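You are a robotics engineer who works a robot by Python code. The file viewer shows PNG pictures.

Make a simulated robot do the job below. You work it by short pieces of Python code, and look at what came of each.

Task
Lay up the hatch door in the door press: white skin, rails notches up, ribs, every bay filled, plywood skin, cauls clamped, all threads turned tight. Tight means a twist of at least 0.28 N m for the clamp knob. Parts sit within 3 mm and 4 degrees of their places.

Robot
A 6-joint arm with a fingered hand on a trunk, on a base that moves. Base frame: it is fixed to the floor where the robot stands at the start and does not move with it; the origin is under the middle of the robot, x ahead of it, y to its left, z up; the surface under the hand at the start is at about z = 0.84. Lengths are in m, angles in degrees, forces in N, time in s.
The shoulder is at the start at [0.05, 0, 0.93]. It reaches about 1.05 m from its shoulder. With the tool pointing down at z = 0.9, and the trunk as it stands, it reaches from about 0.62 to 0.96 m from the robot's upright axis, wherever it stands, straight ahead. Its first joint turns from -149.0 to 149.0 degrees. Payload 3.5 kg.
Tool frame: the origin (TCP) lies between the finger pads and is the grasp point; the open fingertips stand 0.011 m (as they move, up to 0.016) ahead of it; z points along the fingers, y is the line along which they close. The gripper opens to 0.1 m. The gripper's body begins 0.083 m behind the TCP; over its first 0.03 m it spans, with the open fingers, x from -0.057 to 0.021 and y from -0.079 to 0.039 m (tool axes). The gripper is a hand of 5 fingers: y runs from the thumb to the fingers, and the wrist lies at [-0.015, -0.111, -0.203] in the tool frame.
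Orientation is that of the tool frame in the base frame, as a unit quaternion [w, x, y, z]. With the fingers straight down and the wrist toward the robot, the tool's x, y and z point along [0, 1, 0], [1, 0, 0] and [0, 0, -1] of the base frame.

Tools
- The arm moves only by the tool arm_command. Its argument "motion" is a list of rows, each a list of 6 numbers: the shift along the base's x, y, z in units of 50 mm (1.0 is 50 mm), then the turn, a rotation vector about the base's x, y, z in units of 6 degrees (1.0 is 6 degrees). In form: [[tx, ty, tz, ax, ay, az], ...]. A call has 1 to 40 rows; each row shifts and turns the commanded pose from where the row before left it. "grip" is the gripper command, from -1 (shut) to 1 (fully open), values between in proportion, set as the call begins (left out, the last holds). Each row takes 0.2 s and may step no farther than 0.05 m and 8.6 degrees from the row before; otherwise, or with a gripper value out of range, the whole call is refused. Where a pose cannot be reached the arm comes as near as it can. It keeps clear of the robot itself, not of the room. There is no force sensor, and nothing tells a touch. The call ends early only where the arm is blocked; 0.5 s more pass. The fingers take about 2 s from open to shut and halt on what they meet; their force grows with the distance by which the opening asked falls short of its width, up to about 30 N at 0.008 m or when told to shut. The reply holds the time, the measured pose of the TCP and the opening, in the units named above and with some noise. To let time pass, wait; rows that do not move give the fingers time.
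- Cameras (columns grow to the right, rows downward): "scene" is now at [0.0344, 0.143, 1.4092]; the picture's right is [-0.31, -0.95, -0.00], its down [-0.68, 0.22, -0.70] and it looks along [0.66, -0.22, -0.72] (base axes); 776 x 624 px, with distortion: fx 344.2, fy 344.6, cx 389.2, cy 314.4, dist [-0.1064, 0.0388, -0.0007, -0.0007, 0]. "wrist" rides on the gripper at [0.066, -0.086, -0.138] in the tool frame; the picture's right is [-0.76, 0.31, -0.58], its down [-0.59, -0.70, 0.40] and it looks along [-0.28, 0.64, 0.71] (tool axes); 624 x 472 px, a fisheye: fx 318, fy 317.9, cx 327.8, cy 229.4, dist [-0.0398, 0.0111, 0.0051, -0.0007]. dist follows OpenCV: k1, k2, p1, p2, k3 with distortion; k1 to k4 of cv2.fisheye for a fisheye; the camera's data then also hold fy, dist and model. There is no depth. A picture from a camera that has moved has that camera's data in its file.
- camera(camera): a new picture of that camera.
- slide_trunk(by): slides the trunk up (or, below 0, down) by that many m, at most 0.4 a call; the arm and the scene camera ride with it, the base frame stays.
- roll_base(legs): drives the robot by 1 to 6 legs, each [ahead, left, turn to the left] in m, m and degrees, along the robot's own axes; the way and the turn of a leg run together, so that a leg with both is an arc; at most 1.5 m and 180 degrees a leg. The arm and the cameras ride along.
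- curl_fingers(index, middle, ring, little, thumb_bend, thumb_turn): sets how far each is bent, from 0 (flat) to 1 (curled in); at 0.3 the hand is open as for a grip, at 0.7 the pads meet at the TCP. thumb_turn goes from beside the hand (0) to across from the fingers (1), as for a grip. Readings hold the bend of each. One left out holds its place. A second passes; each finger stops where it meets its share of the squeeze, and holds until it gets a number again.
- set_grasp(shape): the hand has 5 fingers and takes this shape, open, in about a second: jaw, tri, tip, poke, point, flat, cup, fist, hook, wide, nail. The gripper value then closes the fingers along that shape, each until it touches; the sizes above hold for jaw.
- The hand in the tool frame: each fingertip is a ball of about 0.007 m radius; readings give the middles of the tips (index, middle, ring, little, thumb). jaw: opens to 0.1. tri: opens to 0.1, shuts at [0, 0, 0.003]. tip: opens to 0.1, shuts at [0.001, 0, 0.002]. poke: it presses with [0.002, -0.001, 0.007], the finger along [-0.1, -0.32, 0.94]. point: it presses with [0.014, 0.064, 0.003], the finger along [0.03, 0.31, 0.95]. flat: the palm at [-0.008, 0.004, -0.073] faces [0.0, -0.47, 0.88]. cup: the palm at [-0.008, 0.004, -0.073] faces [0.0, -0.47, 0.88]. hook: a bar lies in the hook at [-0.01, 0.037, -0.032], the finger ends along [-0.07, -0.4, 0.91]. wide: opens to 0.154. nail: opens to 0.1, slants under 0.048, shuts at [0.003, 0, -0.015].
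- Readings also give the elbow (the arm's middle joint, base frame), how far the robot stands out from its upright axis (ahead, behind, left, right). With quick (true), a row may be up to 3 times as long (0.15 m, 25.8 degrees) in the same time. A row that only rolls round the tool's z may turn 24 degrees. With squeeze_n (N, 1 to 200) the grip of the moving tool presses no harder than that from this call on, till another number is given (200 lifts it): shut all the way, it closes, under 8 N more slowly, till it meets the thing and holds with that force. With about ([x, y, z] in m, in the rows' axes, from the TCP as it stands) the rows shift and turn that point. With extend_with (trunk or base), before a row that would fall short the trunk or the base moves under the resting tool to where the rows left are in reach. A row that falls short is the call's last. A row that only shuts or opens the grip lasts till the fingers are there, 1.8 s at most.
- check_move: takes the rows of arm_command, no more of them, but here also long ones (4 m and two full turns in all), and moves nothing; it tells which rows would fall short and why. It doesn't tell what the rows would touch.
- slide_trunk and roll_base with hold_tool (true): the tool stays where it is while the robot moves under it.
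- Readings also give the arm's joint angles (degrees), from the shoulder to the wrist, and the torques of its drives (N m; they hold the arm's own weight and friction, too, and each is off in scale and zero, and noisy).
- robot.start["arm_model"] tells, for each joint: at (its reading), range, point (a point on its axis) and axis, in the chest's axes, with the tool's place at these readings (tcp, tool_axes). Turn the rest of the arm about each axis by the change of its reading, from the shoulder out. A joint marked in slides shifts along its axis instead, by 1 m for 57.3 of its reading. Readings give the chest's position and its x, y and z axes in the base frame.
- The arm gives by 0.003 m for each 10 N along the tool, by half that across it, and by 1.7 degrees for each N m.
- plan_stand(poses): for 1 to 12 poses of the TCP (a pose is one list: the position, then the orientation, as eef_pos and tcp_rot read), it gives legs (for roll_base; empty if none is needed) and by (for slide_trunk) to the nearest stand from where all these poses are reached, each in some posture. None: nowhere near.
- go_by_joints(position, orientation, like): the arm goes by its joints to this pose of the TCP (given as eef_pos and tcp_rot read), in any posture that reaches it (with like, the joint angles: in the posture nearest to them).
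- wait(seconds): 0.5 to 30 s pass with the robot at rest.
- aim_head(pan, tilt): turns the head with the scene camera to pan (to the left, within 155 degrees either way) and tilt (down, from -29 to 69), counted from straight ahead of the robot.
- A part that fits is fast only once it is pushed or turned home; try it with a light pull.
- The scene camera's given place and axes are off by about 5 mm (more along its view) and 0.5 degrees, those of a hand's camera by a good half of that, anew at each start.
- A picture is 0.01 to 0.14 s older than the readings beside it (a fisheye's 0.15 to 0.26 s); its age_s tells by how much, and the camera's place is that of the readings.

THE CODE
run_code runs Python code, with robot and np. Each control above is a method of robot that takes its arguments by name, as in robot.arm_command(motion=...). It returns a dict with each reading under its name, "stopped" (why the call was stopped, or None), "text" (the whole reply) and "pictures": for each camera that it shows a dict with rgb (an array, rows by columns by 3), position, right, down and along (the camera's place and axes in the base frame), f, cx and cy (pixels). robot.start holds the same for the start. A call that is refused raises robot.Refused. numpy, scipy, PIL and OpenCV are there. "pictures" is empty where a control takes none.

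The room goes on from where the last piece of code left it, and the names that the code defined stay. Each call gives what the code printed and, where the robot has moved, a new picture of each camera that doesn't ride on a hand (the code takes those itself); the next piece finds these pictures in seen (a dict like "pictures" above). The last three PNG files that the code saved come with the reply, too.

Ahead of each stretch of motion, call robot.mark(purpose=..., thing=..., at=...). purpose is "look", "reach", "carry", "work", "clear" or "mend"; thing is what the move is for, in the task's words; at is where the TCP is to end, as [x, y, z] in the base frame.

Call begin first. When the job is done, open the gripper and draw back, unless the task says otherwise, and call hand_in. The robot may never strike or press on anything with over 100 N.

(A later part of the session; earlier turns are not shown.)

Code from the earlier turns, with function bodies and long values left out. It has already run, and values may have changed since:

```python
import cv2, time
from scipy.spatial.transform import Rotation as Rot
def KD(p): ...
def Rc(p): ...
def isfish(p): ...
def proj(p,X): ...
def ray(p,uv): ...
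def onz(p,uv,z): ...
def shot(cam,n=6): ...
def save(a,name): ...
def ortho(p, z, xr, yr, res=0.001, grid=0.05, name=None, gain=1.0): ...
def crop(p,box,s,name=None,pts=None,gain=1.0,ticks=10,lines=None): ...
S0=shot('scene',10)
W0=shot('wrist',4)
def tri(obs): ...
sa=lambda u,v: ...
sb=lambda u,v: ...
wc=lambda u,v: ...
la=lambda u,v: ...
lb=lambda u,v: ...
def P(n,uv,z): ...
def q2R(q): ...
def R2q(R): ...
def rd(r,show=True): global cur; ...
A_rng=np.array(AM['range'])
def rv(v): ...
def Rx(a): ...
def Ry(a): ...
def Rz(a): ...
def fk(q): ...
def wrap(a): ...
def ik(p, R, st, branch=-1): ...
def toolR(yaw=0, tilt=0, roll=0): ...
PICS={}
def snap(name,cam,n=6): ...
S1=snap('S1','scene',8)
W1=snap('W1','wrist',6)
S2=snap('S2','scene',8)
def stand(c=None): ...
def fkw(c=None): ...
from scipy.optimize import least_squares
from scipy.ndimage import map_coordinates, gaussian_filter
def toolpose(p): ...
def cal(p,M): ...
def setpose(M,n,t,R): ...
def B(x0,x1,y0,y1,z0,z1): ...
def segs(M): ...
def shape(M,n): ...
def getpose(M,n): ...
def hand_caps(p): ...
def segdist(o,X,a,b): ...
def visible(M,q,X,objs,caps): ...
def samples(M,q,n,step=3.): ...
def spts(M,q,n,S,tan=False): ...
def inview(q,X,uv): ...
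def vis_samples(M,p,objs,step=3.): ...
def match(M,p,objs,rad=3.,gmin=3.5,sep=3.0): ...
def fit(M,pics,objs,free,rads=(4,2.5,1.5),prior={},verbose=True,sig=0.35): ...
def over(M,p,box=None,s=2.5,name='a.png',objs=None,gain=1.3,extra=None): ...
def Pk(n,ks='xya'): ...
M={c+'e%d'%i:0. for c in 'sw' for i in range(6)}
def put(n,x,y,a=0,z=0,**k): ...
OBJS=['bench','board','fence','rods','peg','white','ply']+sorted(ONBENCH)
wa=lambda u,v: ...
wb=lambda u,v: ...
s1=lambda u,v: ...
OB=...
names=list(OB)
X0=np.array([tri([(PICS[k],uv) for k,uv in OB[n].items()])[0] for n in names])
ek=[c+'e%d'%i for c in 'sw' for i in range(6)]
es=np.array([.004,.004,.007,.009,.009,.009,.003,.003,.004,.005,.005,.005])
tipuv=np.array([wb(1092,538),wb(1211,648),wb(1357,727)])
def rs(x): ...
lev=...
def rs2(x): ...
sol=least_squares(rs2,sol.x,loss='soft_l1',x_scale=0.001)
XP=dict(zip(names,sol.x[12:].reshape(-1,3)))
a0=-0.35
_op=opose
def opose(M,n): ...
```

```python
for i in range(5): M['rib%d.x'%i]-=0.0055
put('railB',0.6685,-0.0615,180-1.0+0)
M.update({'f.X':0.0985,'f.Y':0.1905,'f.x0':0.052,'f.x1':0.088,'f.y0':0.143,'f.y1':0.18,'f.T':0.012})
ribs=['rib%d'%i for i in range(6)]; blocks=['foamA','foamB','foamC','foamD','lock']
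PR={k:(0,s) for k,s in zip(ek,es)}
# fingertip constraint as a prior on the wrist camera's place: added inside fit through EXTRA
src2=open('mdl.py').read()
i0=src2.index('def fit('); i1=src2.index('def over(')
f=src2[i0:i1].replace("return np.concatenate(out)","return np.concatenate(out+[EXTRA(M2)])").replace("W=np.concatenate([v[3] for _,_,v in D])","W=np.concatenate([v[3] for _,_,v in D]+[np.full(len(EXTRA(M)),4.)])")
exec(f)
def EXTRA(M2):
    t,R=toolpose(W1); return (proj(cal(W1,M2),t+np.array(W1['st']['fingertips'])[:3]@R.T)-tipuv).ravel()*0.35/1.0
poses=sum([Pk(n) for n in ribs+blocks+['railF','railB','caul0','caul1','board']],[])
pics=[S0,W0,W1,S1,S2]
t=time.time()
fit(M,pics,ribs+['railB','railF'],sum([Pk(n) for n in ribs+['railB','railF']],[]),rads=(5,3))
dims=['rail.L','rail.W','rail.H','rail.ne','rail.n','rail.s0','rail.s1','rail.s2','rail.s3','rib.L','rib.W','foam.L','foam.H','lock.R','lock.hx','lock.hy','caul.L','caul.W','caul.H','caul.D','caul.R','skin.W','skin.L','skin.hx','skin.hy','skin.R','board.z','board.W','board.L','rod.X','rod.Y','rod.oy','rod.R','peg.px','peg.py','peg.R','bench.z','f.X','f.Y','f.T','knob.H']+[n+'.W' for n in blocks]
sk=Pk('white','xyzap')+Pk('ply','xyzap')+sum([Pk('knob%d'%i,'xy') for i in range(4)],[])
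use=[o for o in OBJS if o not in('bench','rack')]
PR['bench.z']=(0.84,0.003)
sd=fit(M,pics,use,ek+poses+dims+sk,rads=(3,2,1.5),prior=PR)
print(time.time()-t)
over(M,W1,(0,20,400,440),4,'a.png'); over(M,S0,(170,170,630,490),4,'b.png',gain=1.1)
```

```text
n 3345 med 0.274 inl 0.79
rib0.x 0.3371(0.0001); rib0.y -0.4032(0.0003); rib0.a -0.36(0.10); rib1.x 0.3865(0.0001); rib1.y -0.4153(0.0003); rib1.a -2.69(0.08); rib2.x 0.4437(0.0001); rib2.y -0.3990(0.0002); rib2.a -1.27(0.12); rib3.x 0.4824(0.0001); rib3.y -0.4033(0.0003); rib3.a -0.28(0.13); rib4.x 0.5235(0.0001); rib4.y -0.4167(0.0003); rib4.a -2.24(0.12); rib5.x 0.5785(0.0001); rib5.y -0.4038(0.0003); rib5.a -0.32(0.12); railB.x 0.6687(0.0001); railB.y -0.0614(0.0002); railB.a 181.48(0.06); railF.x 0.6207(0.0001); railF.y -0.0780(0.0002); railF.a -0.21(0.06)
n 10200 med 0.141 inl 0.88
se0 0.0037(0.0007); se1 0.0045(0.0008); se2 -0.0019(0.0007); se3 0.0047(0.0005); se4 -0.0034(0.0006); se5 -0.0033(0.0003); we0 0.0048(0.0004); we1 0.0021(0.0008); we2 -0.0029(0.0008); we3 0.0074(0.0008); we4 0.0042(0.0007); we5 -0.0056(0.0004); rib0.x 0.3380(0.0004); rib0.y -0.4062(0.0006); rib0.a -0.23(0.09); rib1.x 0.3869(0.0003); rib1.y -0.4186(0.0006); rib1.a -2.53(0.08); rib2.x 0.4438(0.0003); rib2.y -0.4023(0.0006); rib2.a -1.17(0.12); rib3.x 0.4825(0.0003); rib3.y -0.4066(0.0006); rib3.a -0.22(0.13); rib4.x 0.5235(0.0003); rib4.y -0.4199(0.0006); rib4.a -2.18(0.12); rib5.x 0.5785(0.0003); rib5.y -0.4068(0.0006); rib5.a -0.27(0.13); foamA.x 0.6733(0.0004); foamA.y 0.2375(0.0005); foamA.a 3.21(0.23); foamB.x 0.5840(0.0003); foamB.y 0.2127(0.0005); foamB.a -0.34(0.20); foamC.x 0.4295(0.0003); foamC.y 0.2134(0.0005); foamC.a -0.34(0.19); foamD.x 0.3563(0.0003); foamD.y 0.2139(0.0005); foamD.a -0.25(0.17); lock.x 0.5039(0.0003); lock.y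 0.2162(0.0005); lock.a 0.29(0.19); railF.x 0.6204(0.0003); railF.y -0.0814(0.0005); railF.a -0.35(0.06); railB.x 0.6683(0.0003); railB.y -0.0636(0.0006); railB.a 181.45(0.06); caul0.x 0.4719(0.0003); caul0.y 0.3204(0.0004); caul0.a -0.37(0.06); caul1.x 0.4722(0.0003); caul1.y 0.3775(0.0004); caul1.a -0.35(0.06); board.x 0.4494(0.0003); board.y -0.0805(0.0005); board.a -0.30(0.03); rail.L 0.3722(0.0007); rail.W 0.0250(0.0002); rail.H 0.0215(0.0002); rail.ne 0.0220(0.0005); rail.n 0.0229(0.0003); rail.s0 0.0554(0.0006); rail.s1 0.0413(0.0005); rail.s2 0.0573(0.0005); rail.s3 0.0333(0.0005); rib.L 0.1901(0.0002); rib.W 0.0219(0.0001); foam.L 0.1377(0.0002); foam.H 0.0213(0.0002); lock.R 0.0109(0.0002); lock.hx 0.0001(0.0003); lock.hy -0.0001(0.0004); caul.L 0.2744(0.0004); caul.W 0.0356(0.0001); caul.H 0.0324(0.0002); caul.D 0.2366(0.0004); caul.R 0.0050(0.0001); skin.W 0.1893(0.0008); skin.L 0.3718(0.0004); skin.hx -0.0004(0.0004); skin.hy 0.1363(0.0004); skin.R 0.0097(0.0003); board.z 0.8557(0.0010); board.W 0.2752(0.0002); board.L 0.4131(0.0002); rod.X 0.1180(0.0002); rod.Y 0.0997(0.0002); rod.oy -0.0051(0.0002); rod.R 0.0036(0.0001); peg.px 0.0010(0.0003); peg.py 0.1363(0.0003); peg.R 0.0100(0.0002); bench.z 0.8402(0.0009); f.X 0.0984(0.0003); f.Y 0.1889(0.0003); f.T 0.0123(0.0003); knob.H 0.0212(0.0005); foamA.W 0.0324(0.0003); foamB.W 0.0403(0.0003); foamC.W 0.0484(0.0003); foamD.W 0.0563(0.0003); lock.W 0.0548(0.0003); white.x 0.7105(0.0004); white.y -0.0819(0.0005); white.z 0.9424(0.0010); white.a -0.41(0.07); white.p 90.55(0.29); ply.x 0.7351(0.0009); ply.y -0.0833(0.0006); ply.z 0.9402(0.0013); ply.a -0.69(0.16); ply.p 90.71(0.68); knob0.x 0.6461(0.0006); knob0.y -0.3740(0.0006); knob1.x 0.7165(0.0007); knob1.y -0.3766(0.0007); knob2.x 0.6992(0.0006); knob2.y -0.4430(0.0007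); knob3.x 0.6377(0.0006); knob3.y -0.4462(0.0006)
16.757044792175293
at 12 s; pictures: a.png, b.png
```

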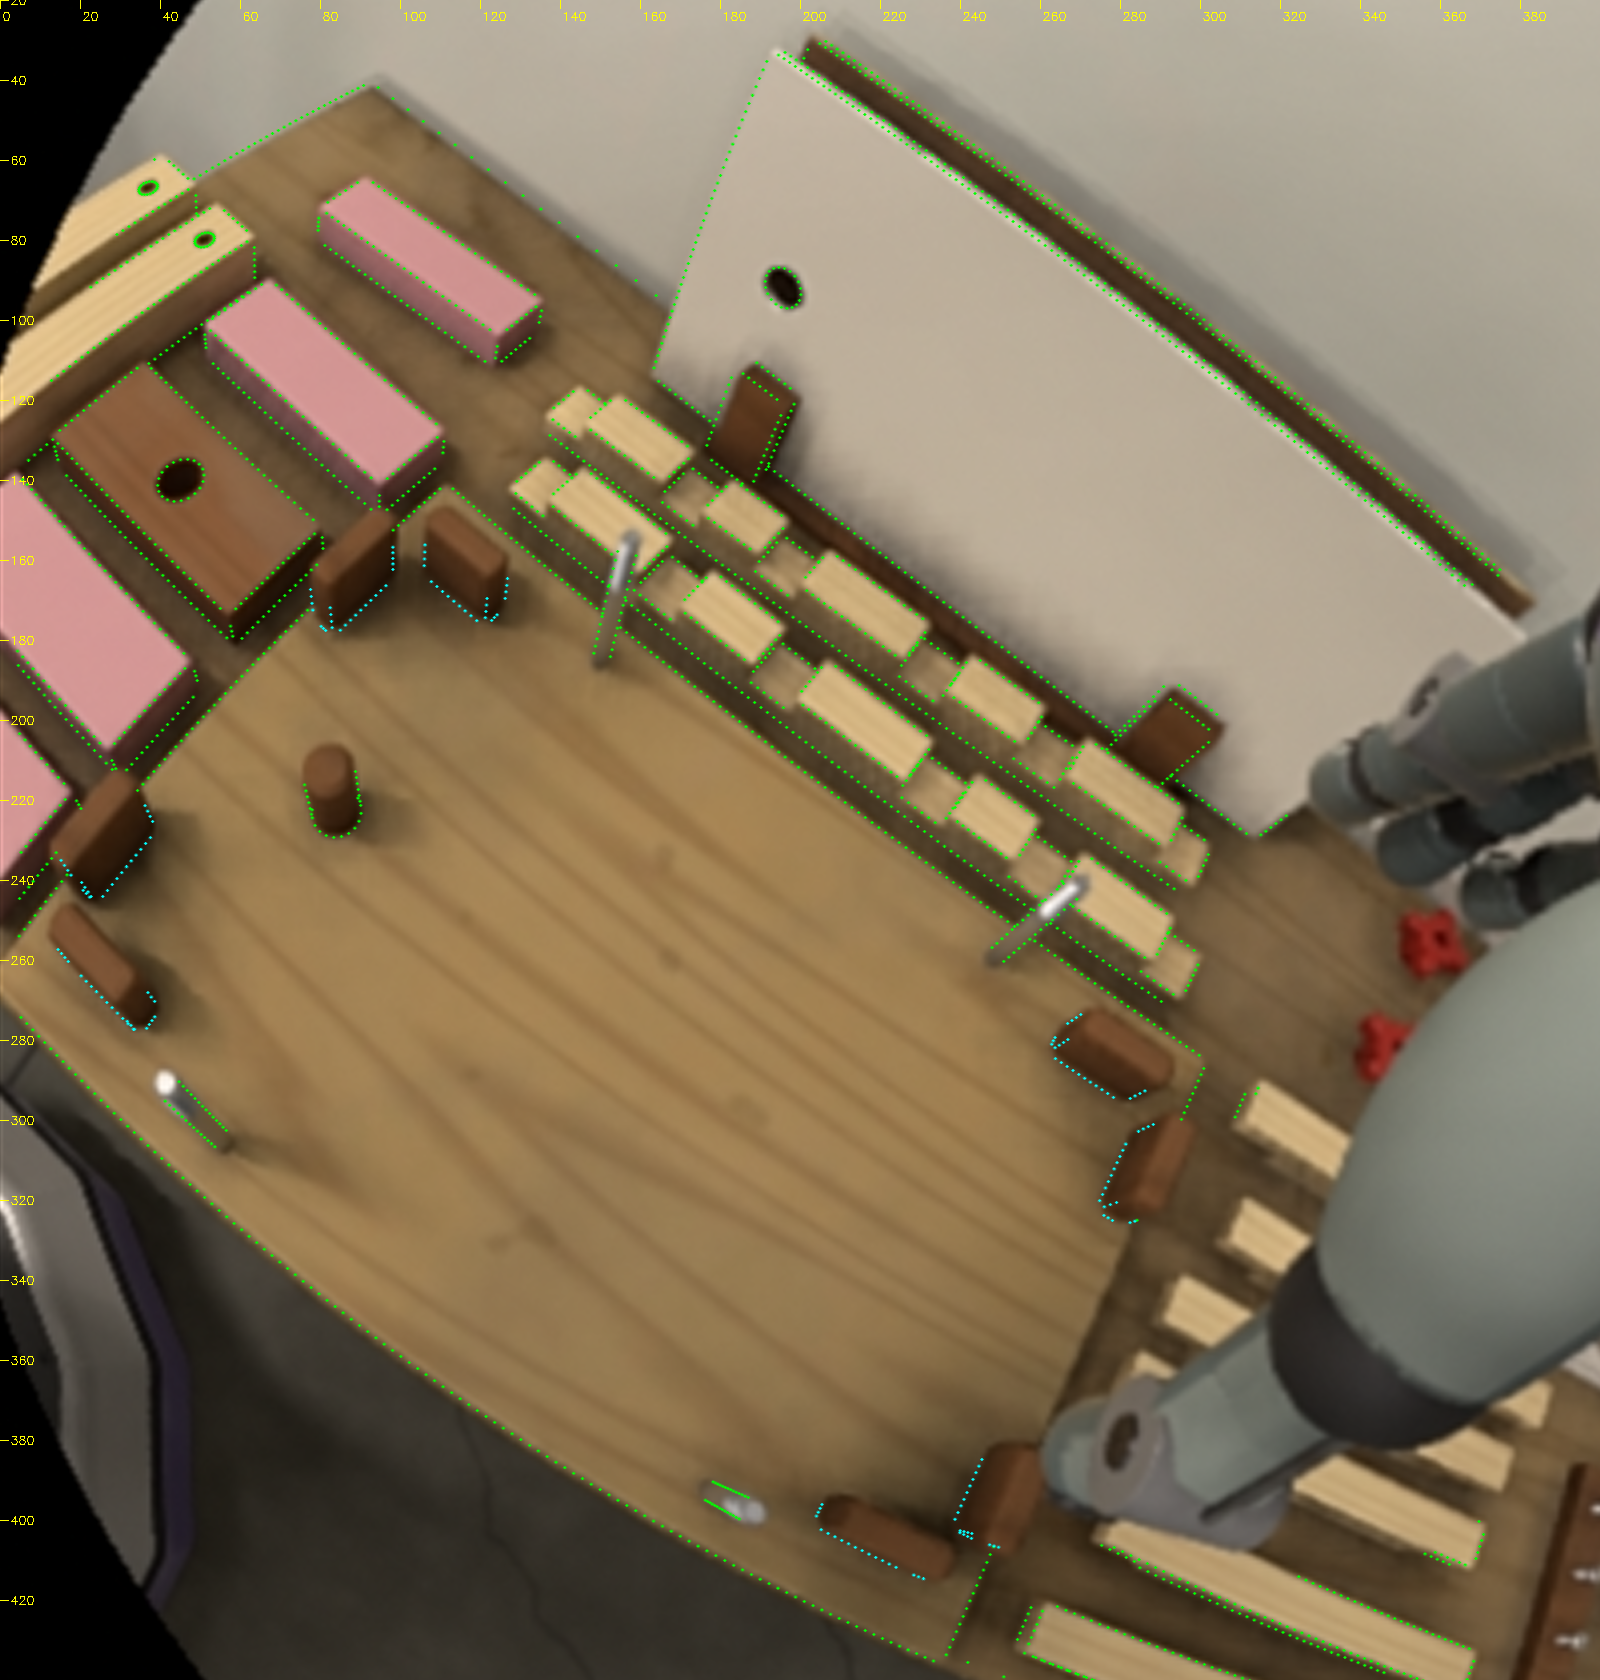

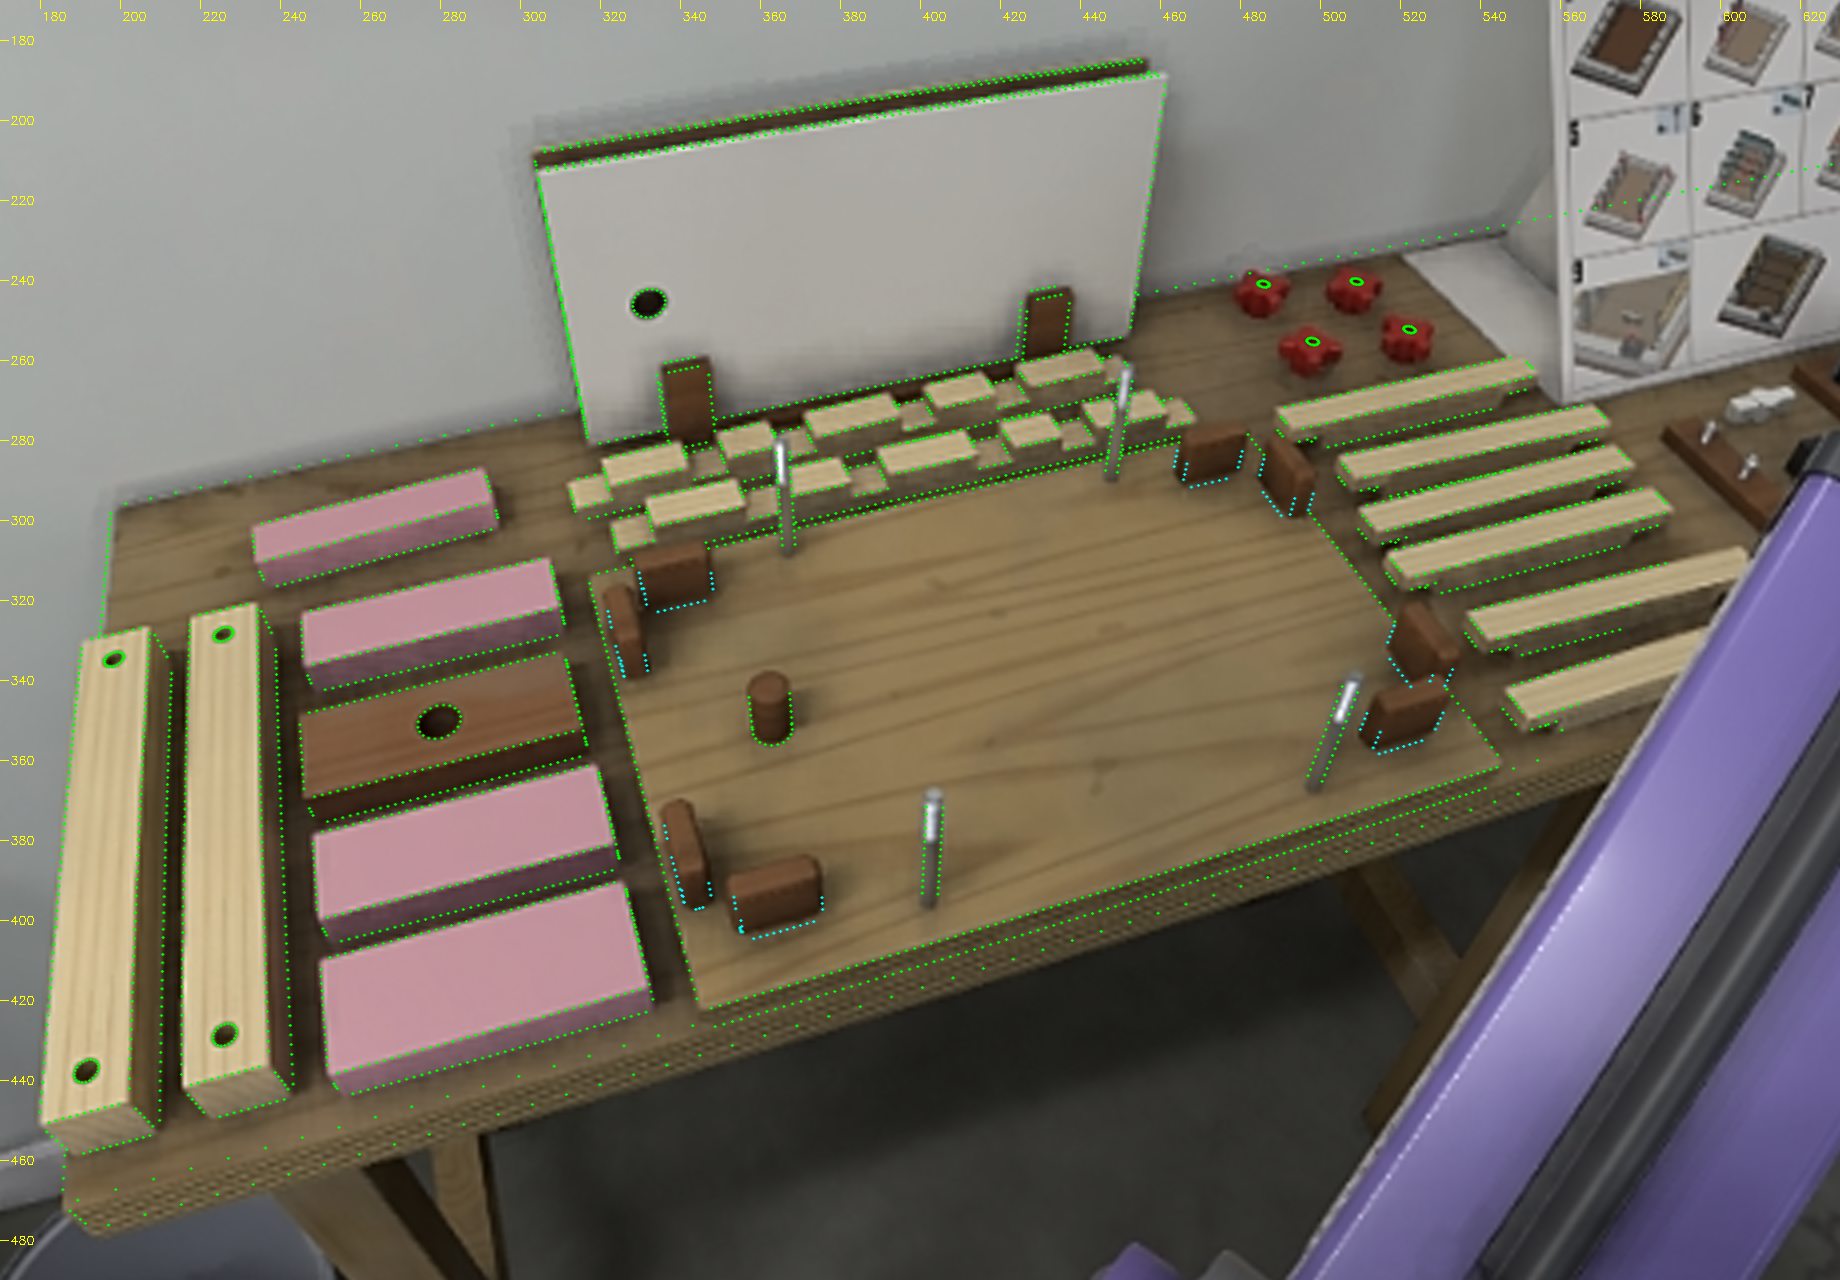

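```python
def slerp(Ra,Rb,u): return rv(Rot.from_matrix(Rb@Ra.T).as_rotvec()*u)@Ra
def ang(Ra,Rb): return np.degrees(np.linalg.norm(Rot.from_matrix(Rb@Ra.T).as_rotvec()))
def plan(start,wps,acc=0.013):
    """wps: (p,R,v[,blend]); v in m per row (turn rate goes with it). Returns the poses, one per row."""
    P=[np.array(start[0],float)]+[np.array(w[0],float) for w in wps]; Rs=[start[1]]+[w[1] for w in wps]
    V=[w[2] for w in wps]; BL=[0]+[w[3] if len(w)>3 else 0.02 for w in wps]; BL[-1]=0
    K=0.04/7.5
    Ls=[max(np.linalg.norm(P[i+1]-P[i]),ang(Rs[i],Rs[i+1])*K,1e-6) for i in range(len(wps))]
    def at(i,u): return P[i]+(P[i+1]-P[i])*u,slerp(Rs[i],Rs[i+1],u)
    b=[0]+[min(BL[i],Ls[i-1]*0.5,Ls[i]*0.5) for i in range(1,len(wps))]+[0]
    D=[]
    for i in range(len(wps)):
        u0,u1=b[i]/Ls[i],1-b[i+1]/Ls[i]
        for u in np.linspace(u0,u1,max(2,int(Ls[i]*(u1-u0)/0.001))): D.append(at(i,u)+(V[i],))
        if b[i+1]>0:
            for t in np.linspace(0,1,max(4,int(b[i+1]/0.0005)))[1:-1]:
                A=at(i,u1+(1-u1)*t); Bq=at(i+1,b[i+1]/Ls[i+1]*t)
                D.append((A[0]+(Bq[0]-A[0])*t,slerp(A[1],Bq[1],t),V[i]+(V[i+1]-V[i])*t))
    ds=np.array([max(np.linalg.norm(D[i+1][0]-D[i][0]),ang(D[i][1],D[i+1][1])*K,1e-9) for i in range(len(D)-1)])
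    v=np.array([d[2] for d in D]); v[0]=min(v[0],0.006); v[-1]=min(v[-1],0.004)
    for i in range(len(ds)): v[i+1]=min(v[i+1],np.sqrt(v[i]**2+2*acc*ds[i]))
    for i in range(len(ds)-1,-1,-1): v[i]=min(v[i],np.sqrt(v[i+1]**2+2*acc*ds[i]))
    T=np.r_[0,np.cumsum(ds/((v[1:]+v[:-1])/2))]; n=max(1,int(np.ceil(T[-1]-0.05)))
    out=[]
    for t in np.linspace(0,T[-1],n+1)[1:]:
        i=min(max(np.searchsorted(T,t)-1,0),len(ds)-1); u=min(1,(t-T[i])/max(T[i+1]-T[i],1e-12))
        out.append((D[i][0]+(D[i+1][0]-D[i][0])*u,slerp(D[i][1],D[i+1][1],u)))
    return out
def torows(start,ps):
    rows=[]; p,R=start
    for q,S in ps:
        rows.append([float(x) for x in np.r_[(q-p)/0.05,np.degrees(Rot.from_matrix(S@R.T).as_rotvec())/6]]); p,R=q,S
    return rows
def jcheck(ps,st=None):
    st=st or stand(); Q=np.array([ik(p,R,st,-1 if cur['joint angles'][5]<0 else 1) for p,R in ps])
    bad=(Q<A_rng[:,0]-0.01)|(Q>A_rng[:,1]+0.01)
    jump=abs(np.diff(Q,axis=0)).max(0) if len(Q)>1 else np.zeros(7)
    return Q,bad.any(),jump
def now():
    p=robot.camera(camera='wrist')['pictures']['wrist']; return toolpose(p)
def gval(w): return float(np.clip(w/0.1*2-1,-1,1))
def go(wps,grip=None,dry=False,pad=0,**kw):
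    global CMD
    ps=plan(CMD,wps); Q,bad,jump=jcheck(ps)
    if dry or bad:
        print('rows',len(ps),'min',Q.min(0).round(1),'max',Q.max(0).round(1),'jump',jump.round(0),'BAD' if bad else '')
        if dry: return ps
        raise RuntimeError('out of range')
    rows=torows(CMD,ps)+[[0.]*6]*pad
    for i in range(0,len(rows),40):
        a=dict(motion=rows[i:i+40],**kw)
        if grip is not None: a['grip']=grip
        r=rd(robot.arm_command(**a),False)
        if r['stopped']:
            print('STOPPED',r['stopped'],r['text']); CMD=now(); raise RuntimeError('stopped')
    CMD=ps[-1]; rep(len(rows)); return r
def rep(n=0):
    t,R=now()
    print('t %.1f rows %d tcp'%(cur['time_s'],n),t,'err mm',((t-CMD[0])*1000).round(1),'deg',np.degrees(Rot.from_matrix(R@CMD[1].T).as_rotvec()).round(2),'eef-cam',((cur['eef_pos']-t)*1000).round(1),'w',cur['gripper_width'],'\n   q',cur['joint angles'],'tq',cur['joint torques'],'bend',cur['bend'])
def grip(g,n=1,**kw):
    r=rd(robot.arm_command(motion=[[0.]*6]*n,grip=g,**kw),False); rep(n); print('   tips',cur['fingertips']); return r
CMD=now(); print(CMD)
# linear light for the edges
def lin(p): p['g']=gaussian_filter((p['rgb'].astype(float)/255)**2.2,(0.5,0.5,0))*400
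Mg=dict(M)
for p in pics: lin(p)
sd=fit(M,pics,use,ek+poses+dims+sk,rads=(2,1.5),prior=PR)
yc=-0.082
wp=[((0.66,yc,1.10),toolR(-0.35,15),0.04,0.05),((0.7095,yc,1.062),toolR(-0.35,15),0.03),((0.7095,yc,1.02),toolR(-0.35,15),0.01),((0.711,yc,1.09),toolR(0,2),0.01),((0.66,yc,1.135),toolR(0,10),0.03),((0.50,yc,1.08),toolR(0,50),0.03),((0.372,yc,0.93),toolR(0,95),0.03),((0.372,yc,0.90),toolR(0,92),0.01),((0.372,yc,0.88),toolR(0,68),0.01),((0.33,yc,0.885),toolR(0,62),0.01)]
ps=go(wp,dry=True)
print(robot.check_move(motion=torows(CMD,[(np.array(w[0]),w[1]) for w in wp]))['text'])
```

```text
(array([ 0.4159, -0.1766,  1.1592]), array([[ 0.0004,  1.    ,  0.0022],
       [ 1.    , -0.0004,  0.0015],
       [ 0.0015,  0.0022, -1.    ]]))
n 9593 med 0.137 inl 0.89
se0 0.0040(0.0008); se1 0.0047(0.0009); se2 -0.0015(0.0007); se3 0.0047(0.0005); se4 -0.0032(0.0006); se5 -0.0032(0.0003); we0 0.0047(0.0004); we1 0.0023(0.0009); we2 -0.0028(0.0008); we3 0.0076(0.0008); we4 0.0039(0.0008); we5 -0.0056(0.0004); rib0.x 0.3378(0.0004); rib0.y -0.4064(0.0006); rib0.a -0.26(0.09); rib1.x 0.3867(0.0004); rib1.y -0.4188(0.0006); rib1.a -2.56(0.08); rib2.x 0.4437(0.0004); rib2.y -0.4025(0.0006); rib2.a -1.20(0.12); rib3.x 0.4824(0.0004); rib3.y -0.4068(0.0006); rib3.a -0.26(0.13); rib4.x 0.5234(0.0003); rib4.y -0.4202(0.0006); rib4.a -2.17(0.12); rib5.x 0.5784(0.0003); rib5.y -0.4069(0.0006); rib5.a -0.29(0.13); foamA.x 0.6733(0.0004); foamA.y 0.2374(0.0005); foamA.a 3.17(0.23); foamB.x 0.5840(0.0003); foamB.y 0.2126(0.0005); foamB.a -0.32(0.21); foamC.x 0.4295(0.0003); foamC.y 0.2133(0.0005); foamC.a -0.30(0.20); foamD.x 0.3562(0.0003); foamD.y 0.2138(0.0005); foamD.a -0.26(0.17); lock.x 0.5040(0.0003); lock.y 0.2161(0.0005); lock.a 0.26(0.21); railF.x 0.6202(0.0003); railF.y -0.0815(0.0006);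 railF.a -0.35(0.06); railB.x 0.6680(0.0004); railB.y -0.0637(0.0006); railB.a 181.42(0.06); caul0.x 0.4719(0.0003); caul0.y 0.3203(0.0004); caul0.a -0.37(0.06); caul1.x 0.4721(0.0003); caul1.y 0.3774(0.0004); caul1.a -0.34(0.06); board.x 0.4494(0.0003); board.y -0.0806(0.0005); board.a -0.28(0.03); rail.L 0.3714(0.0006); rail.W 0.0240(0.0001); rail.H 0.0218(0.0002); rail.ne 0.0220(0.0004); rail.n 0.0236(0.0003); rail.s0 0.0546(0.0006); rail.s1 0.0405(0.0005); rail.s2 0.0566(0.0005); rail.s3 0.0325(0.0005); rib.L 0.1894(0.0002); rib.W 0.0212(0.0001); foam.L 0.1371(0.0002); foam.H 0.0214(0.0002); lock.R 0.0113(0.0002); lock.hx 0.0000(0.0003); lock.hy -0.0002(0.0004); caul.L 0.2741(0.0004); caul.W 0.0352(0.0001); caul.H 0.0326(0.0003); caul.D 0.2367(0.0004); caul.R 0.0054(0.0001); skin.W 0.1887(0.0008); skin.L 0.3717(0.0004); skin.hx -0.0003(0.0004); skin.hy 0.1365(0.0004); skin.R 0.0105(0.0002); board.z 0.8552(0.0010); board.W 0.2747(0.0002); board.L 0.4123(0.0003); rod.X 0.1182(0.0002); rod.Y 0.0997(0.0002); rod.oy -0.0052(0.0002); rod.R 0.0034(0.0001); peg.px 0.0010(0.0003); peg.py 0.1362(0.0003); peg.R 0.0103(0.0002); bench.z 0.8397(0.0010); f.X 0.0977(0.0003); f.Y 0.1887(0.0004); f.T 0.0131(0.0004); knob.H 0.0209(0.0005); foamA.W 0.0317(0.0003); foamB.W 0.0397(0.0003); foamC.W 0.0477(0.0003); foamD.W 0.0558(0.0003); lock.W 0.0541(0.0003); white.x 0.7108(0.0005); white.y -0.0821(0.0005); white.z 0.9420(0.0010); white.a -0.37(0.07); white.p 90.40(0.28); ply.x 0.7369(0.0015); ply.y -0.0836(0.0006); ply.z 0.9397(0.0014); ply.a -0.68(0.18); ply.p 90.43(1.06); knob0.x 0.6462(0.0006); knob0.y -0.3739(0.0007); knob1.x 0.7166(0.0007); knob1.y -0.3770(0.0007); knob2.x 0.6995(0.0006); knob2.y -0.4433(0.0007); knob3.x 0.6381(0.0006); knob3.y -0.4463(0.0006)
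rows 55 min [  38.5   58.     0.     3.6   25.5  -95.4 -127.8] max [ 76.1 110.7   0.   17.7 135.5 -57.5 -39.9] jump [3. 4. 0. 2. 9. 6. 8.] 
every row is in reach
fingertips at the last pose, as now bent (base frame): [[0.356, -0.077, 0.933], [0.361, -0.094, 0.933], [0.357, -0.111, 0.935], [0.337, -0.126, 0.941], [0.306, -0.083, 0.832]]
at 12 s; pictures: scene
```

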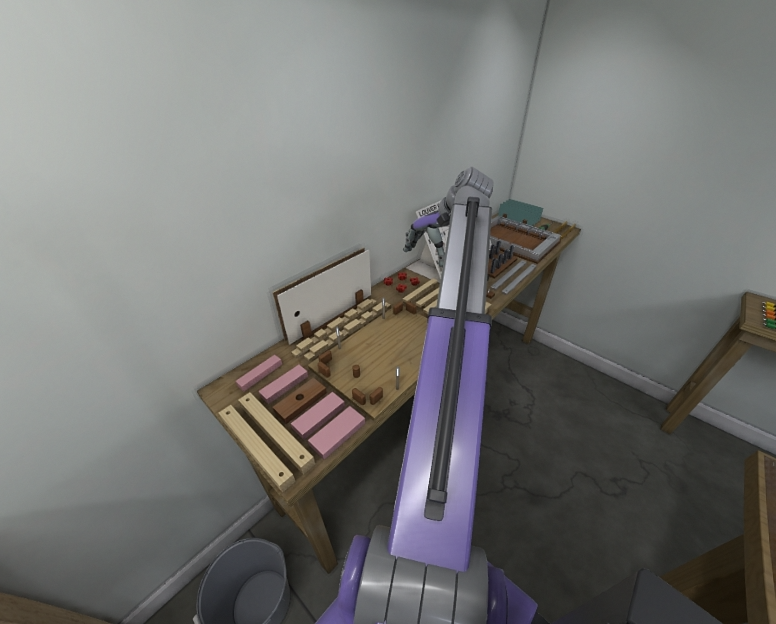

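```python
_snap=snap
def snap(name,cam='wrist',n=5):
    p=_snap(name,cam,n); p['name']=name; lin(p); p['objs']=list(OBJS); return p
for p in pics: p['objs']=list(OBJS)
robot.mark(purpose="reach",thing="white skin",at=[0.7095,yc,1.02])
go([((0.64,-0.09,1.105),toolR(-0.35,13),0.04,0.06),((0.706,yc,1.064),toolR(-0.35,14),0.025)],grip=gval(0.014))
print(cur['fingertips'])
W3=snap('W3'); S3=snap('S3','scene')
t,R=toolpose(W3)
over(M,W3,None,2.6,'a.png',extra=t+np.array(cur['fingertips'])@R.T)
over(M,S3,(270,170,450,350),7,'b.png',extra=t+np.array(cur['fingertips'])@R.T,objs=['rods'])
```

```text
t 15.0 rows 11 tcp [ 0.705  -0.0823  1.0649] err mm [-1.  -0.3  0.9] deg [-0.07  0.21  0.06] eef-cam [ 0.5 -1.2  0. ] w 0.0165 
   q [40.2, 99.8, 0.0, 15.7, 34.5, -61.3, -46.2] tq [-1.29, 16.26, -0.76, 6.58, 0.61, 1.12, -0.13] bend [0.66, 0.64, 0.64, 0.62, 0.64, 1.0]
[[0.0058, 0.0136, 0.0028], [-0.0113, 0.0134, 0.0038], [-0.0267, 0.0148, 0.0008], [-0.0431, 0.0178, -0.0116], [0.0005, -0.0148, 0.0031]]
at 15 s; pictures: scene, a.png, b.png
```

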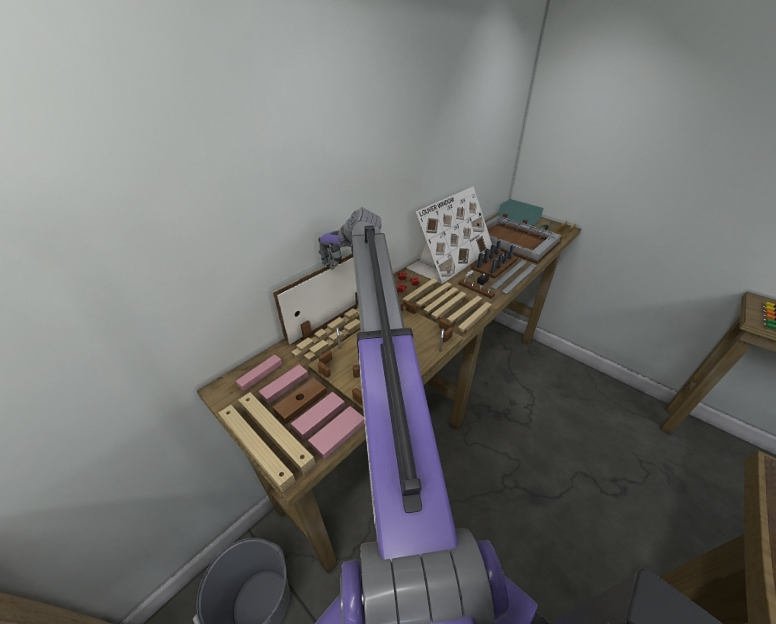

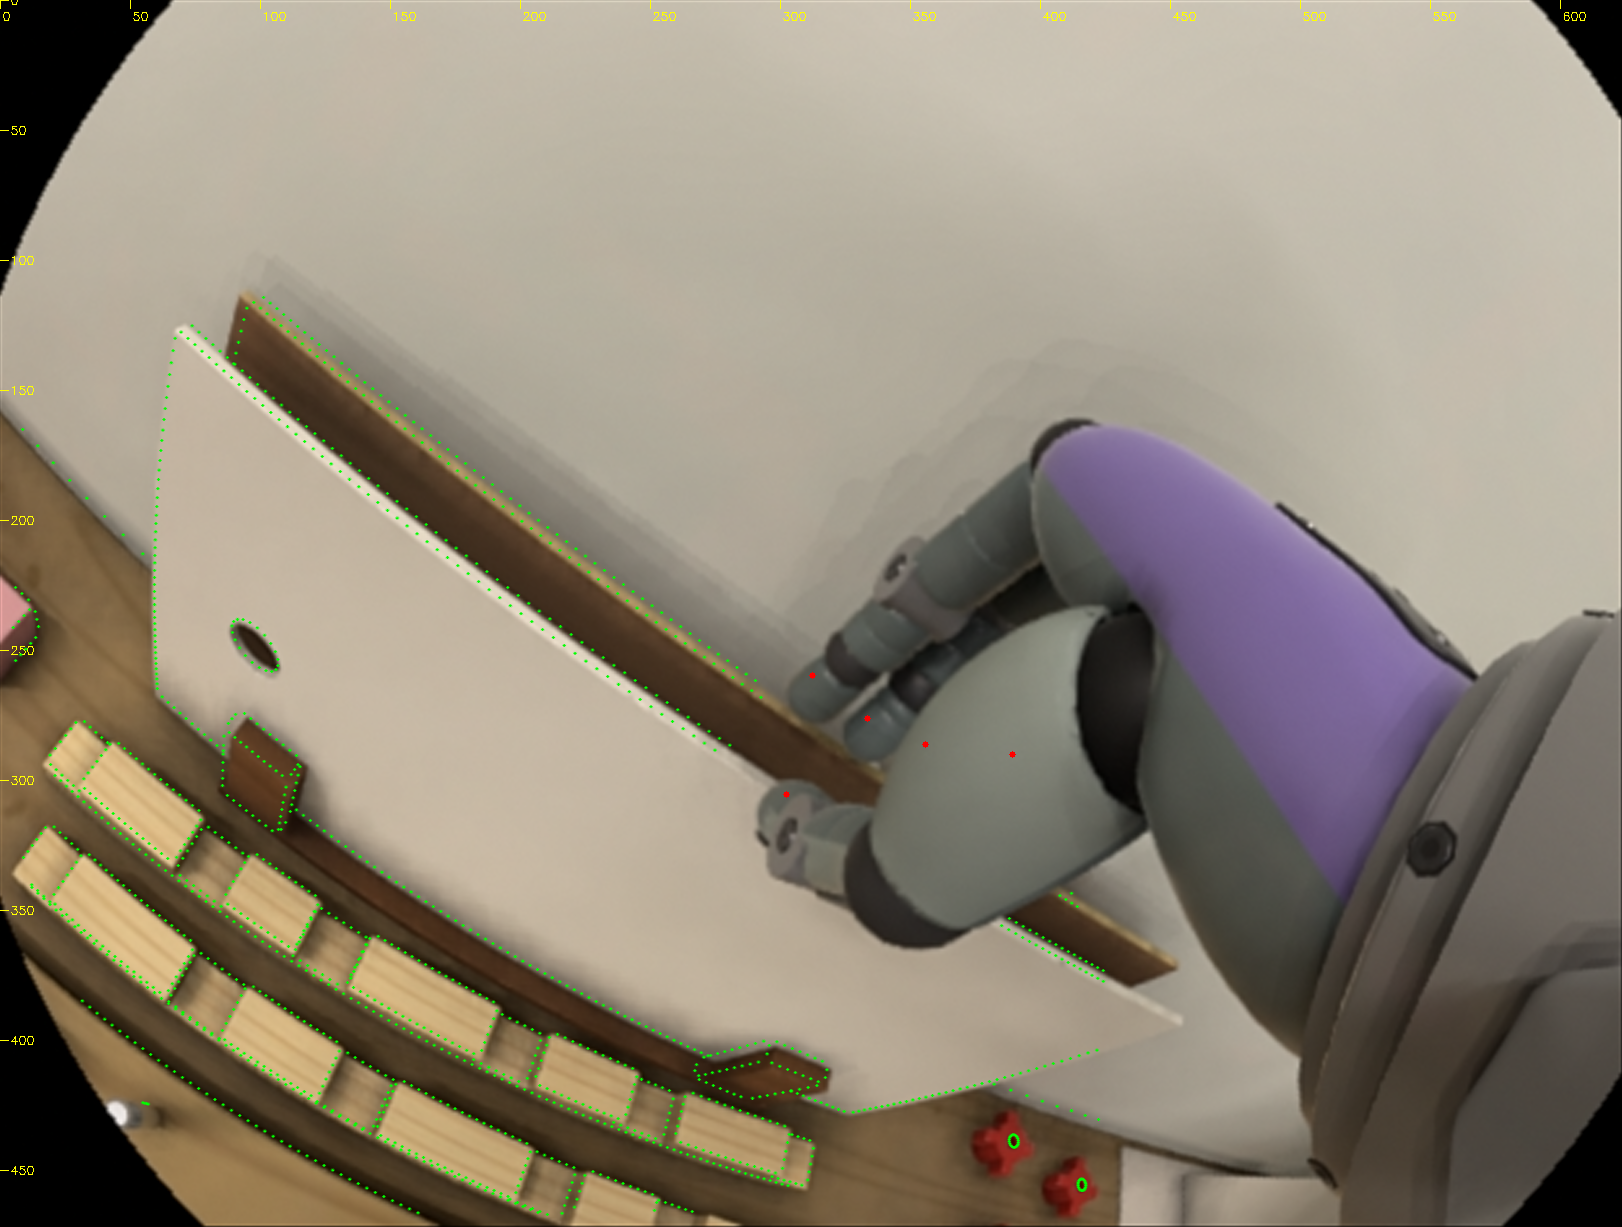

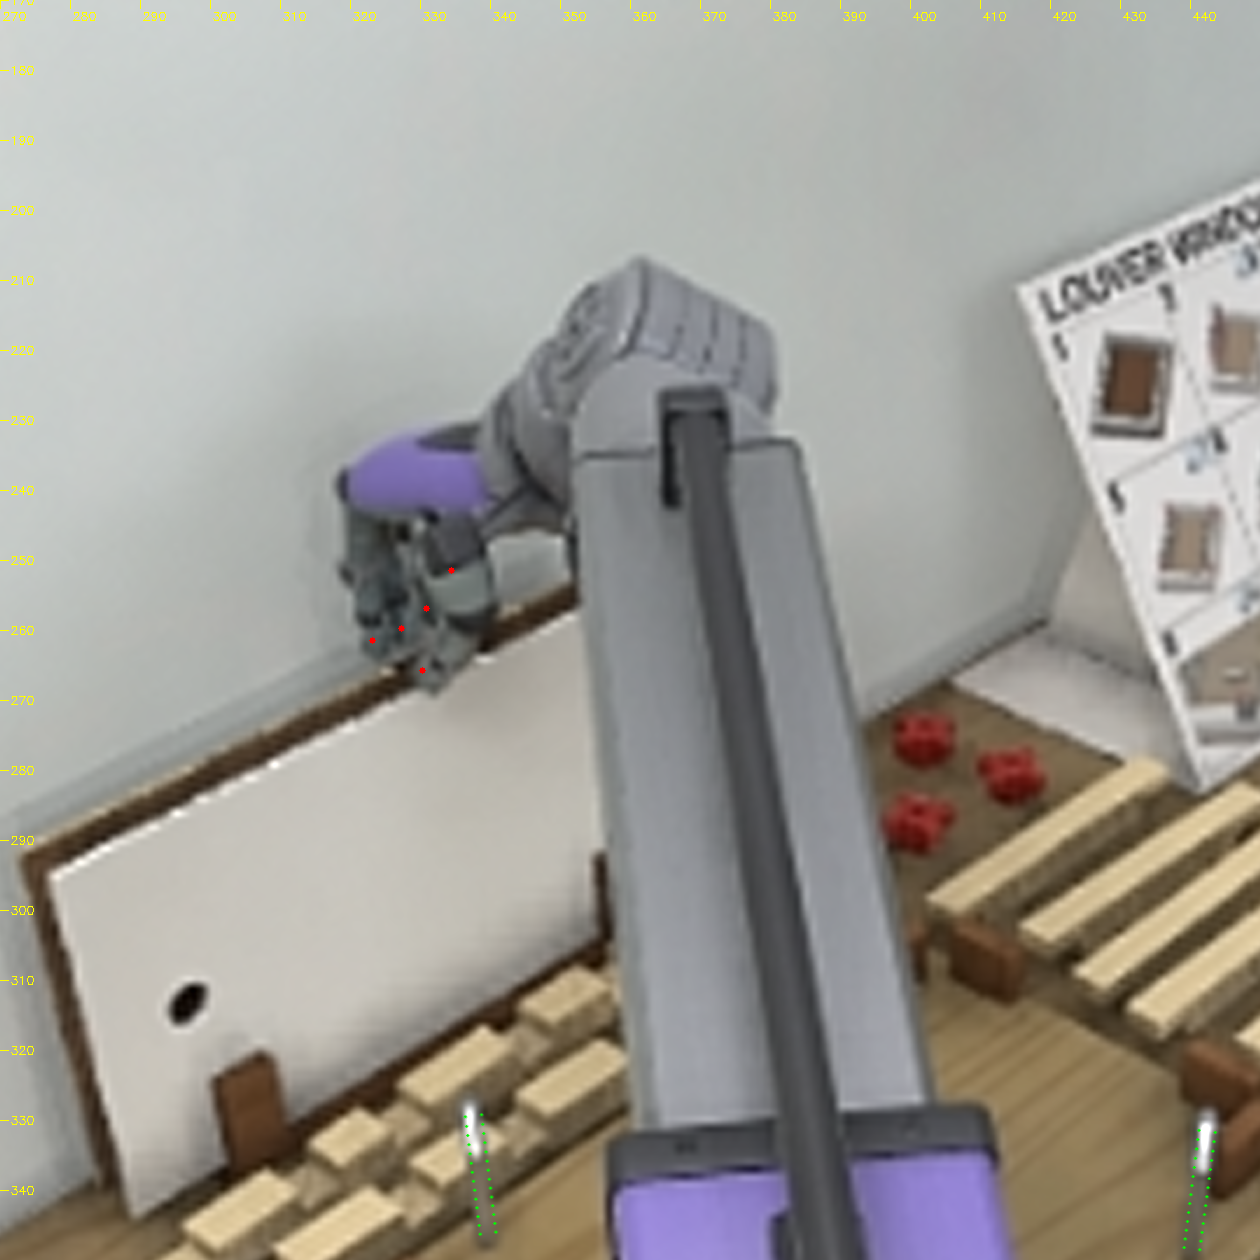

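```python
print(EXTRA(M)/0.35)
pics=[S0,W0,W1,S1,S2,W3,S3]
def addoff(p,sp=0.0005,sr=0.001):
    ks=[p['name']+'_%d'%i for i in range(6)]
    for i,k in enumerate(ks): M.setdefault(k,0.); PR[k]=(0,sp if i<3 else sr)
    return ks
offs=sum([addoff(p,0.001,0.0012) for p in pics],[])
def EXTRA(M2):
    M3={k:M2[k] for k in ek}
    t,R=toolpose(W1); return (proj(cal(W1,M3),t+np.array(W1['st']['fingertips'])[:3]@R.T)-tipuv).ravel()*0.35/0.7
sd=fit(M,pics,use,ek+offs+poses+dims+sk+['skin.T'],rads=(3,2,1.5),prior=PR)
print(EXTRA(M)*2)
print('skirt',onz(cal(S0,M),[(146,479.5),(185,469)],0.0), onz(cal(S0,M),[(145,464),(180,455)],0.1),onz(cal(S0,M),[(145,467.5),(180,458.5)],0.1))
t,R=toolpose(W3)
over(M,W3,(270,220,400,350),9,'a.png',extra=t+np.array(cur['fingertips'])@R.T)
over(M,W3,(55,215,135,295),14,'b.png')
```

```text
[-1.0771 -6.9965 -0.0588 -7.0386 -0.1684 -6.0148]
n 12328 med 0.111 inl 0.91
se0 0.0050(0.0017); se1 0.0024(0.0011); se2 0.0019(0.0021); se3 0.0037(0.0010); se4 0.0003(0.0015); se5 -0.0005(0.0014); we0 0.0036(0.0005); we1 -0.0014(0.0004); we2 -0.0027(0.0018); we3 0.0036(0.0015); we4 0.0006(0.0013); we5 -0.0024(0.0014); S0_0 -0.0002(0.0007); S0_1 -0.0002(0.0008); S0_2 0.0002(0.0007); S0_3 -0.0001(0.0008); S0_4 -0.0003(0.0008); S0_5 0.0002(0.0007); W0_0 -0.0002(0.0008); W0_1 0.0006(0.0008); W0_2 0.0010(0.0007); W0_3 0.0009(0.0010); W0_4 -0.0006(0.0010); W0_5 -0.0003(0.0008); W1_0 -0.0003(0.0006); W1_1 -0.0008(0.0006); W1_2 -0.0006(0.0006); W1_3 0.0001(0.0009); W1_4 0.0008(0.0010); W1_5 -0.0002(0.0008); S1_0 0.0002(0.0006); S1_1 0.0000(0.0007); S1_2 0.0000(0.0007); S1_3 0.0000(0.0008); S1_4 -0.0000(0.0008); S1_5 -0.0000(0.0007); S2_0 -0.0001(0.0007); S2_1 -0.0000(0.0007); S2_2 -0.0001(0.0008); S2_3 0.0001(0.0008); S2_4 0.0001(0.0009); S2_5 -0.0001(0.0007); W3_0 0.0005(0.0007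); W3_1 0.0004(0.0007); W3_2 -0.0006(0.0006); W3_3 -0.0009(0.0009); W3_4 0.0001(0.0010); W3_5 0.0002(0.0008); S3_0 -0.0001(0.0007); S3_1 -0.0001(0.0007); S3_2 -0.0002(0.0008); S3_3 0.0002(0.0008); S3_4 0.0001(0.0008); S3_5 -0.0000(0.0007); rib0.x 0.3421(0.0015); rib0.y -0.4043(0.0011); rib0.a -0.11(0.14); rib1.x 0.3908(0.0015); rib1.y -0.4166(0.0011); rib1.a -2.39(0.13); rib2.x 0.4474(0.0015); rib2.y -0.4001(0.0010); rib2.a -1.00(0.16); rib3.x 0.4860(0.0015); rib3.y -0.4043(0.0010); rib3.a -0.07(0.16); rib4.x 0.5271(0.0015); rib4.y -0.4175(0.0010); rib4.a -1.97(0.16); rib5.x 0.5819(0.0015); rib5.y -0.4041(0.0010); rib5.a -0.07(0.16); foamA.x 0.6739(0.0015); foamA.y 0.2374(0.0011); foamA.a 3.44(0.23); foamB.x 0.5850(0.0015); foamB.y 0.2123(0.0010); foamB.a -0.07(0.22); foamC.x 0.4312(0.0014); foamC.y 0.2124(0.0011); foamC.a -0.05(0.21); foamD.x 0.3582(0.0014); foamD.y 0.2125(0.0011); foamD.a 0.00(0.19); lock.x 0.5054(0.0015); lock.y 0.2154(0.0010); lock.a 0.52(0.22); railF.x 0.6223(0.0014); railF.y -0.0800(0.0009); railF.a -0.09(0.11); railB.x 0.6699(0.0014); railB.y -0.0620(0.0009); railB.a 181.73(0.11); caul0.x 0.4732(0.0015); caul0.y 0.3191(0.0011); caul0.a -0.14(0.11); caul1.x 0.4732(0.0016); caul1.y 0.3759(0.0011); caul1.a -0.09(0.11); board.x 0.4522(0.0014); board.y -0.0798(0.0009); board.a -0.03(0.10); rail.L 0.3697(0.0006); rail.W 0.0241(0.0001); rail.H 0.0221(0.0002); rail.ne 0.0220(0.0002); rail.n 0.0235(0.0001); rail.s0 0.0544(0.0002); rail.s1 0.0403(0.0002); rail.s2 0.0563(0.0003); rail.s3 0.0322(0.0002); rib.L 0.1888(0.0004); rib.W 0.0212(0.0001); foam.L 0.1364(0.0003); foam.H 0.0212(0.0002); lock.R 0.0113(0.0002); lock.hx 0.0001(0.0003); lock.hy -0.0003(0.0003); caul.L 0.2733(0.0005); caul.W 0.0351(0.0001); caul.H 0.0319(0.0003); caul.D 0.2359(0.0005); caul.R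 0.0054(0.0001); skin.W 0.1885(0.0005); skin.L 0.3701(0.0006); skin.hx -0.0003(0.0003); skin.hy 0.1357(0.0003); skin.R 0.0107(0.0002); board.z 0.8582(0.0013); board.W 0.2733(0.0004); board.L 0.4099(0.0006); rod.X 0.1177(0.0003); rod.Y 0.0992(0.0002); rod.oy -0.0052(0.0002); rod.R 0.0035(0.0001); peg.px 0.0009(0.0003); peg.py 0.1354(0.0003); peg.R 0.0102(0.0002); bench.z 0.8426(0.0013); f.X 0.0968(0.0004); f.Y 0.1874(0.0004); f.T 0.0133(0.0004); knob.H 0.0210(0.0004); foamA.W 0.0316(0.0003); foamB.W 0.0395(0.0003); foamC.W 0.0475(0.0003); foamD.W 0.0556(0.0003); lock.W 0.0538(0.0003); white.x 0.7122(0.0014); white.y -0.0802(0.0009); white.z 0.9448(0.0013); white.a -0.08(0.11); white.p 89.98(0.13); ply.x 0.7388(0.0019); ply.y -0.0816(0.0010); ply.z 0.9412(0.0014); ply.a -0.08(0.13); ply.p 90.58(0.78); knob0.x 0.6497(0.0015); knob0.y -0.3708(0.0010); knob1.x 0.7203(0.0016); knob1.y -0.3736(0.0010); knob2.x 0.7033(0.0016); knob2.y -0.4399(0.0010); knob3.x 0.6419(0.0016); knob3.y -0.4431(0.0010); skin.T 0.0037(0.0001)
[-0.3908 -0.1362  0.5033 -0.3353  0.2963  0.6388]
skirt [[0.751  0.9411 0.    ]
 [0.7503 0.7869 0.    ]] [[0.7644 0.8963 0.1   ]
 [0.7629 0.7637 0.1   ]] [[0.7498 0.8943 0.1   ]
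 [0.748  0.7627 0.1   ]]
at 15 s; pictures: a.png, b.png
```

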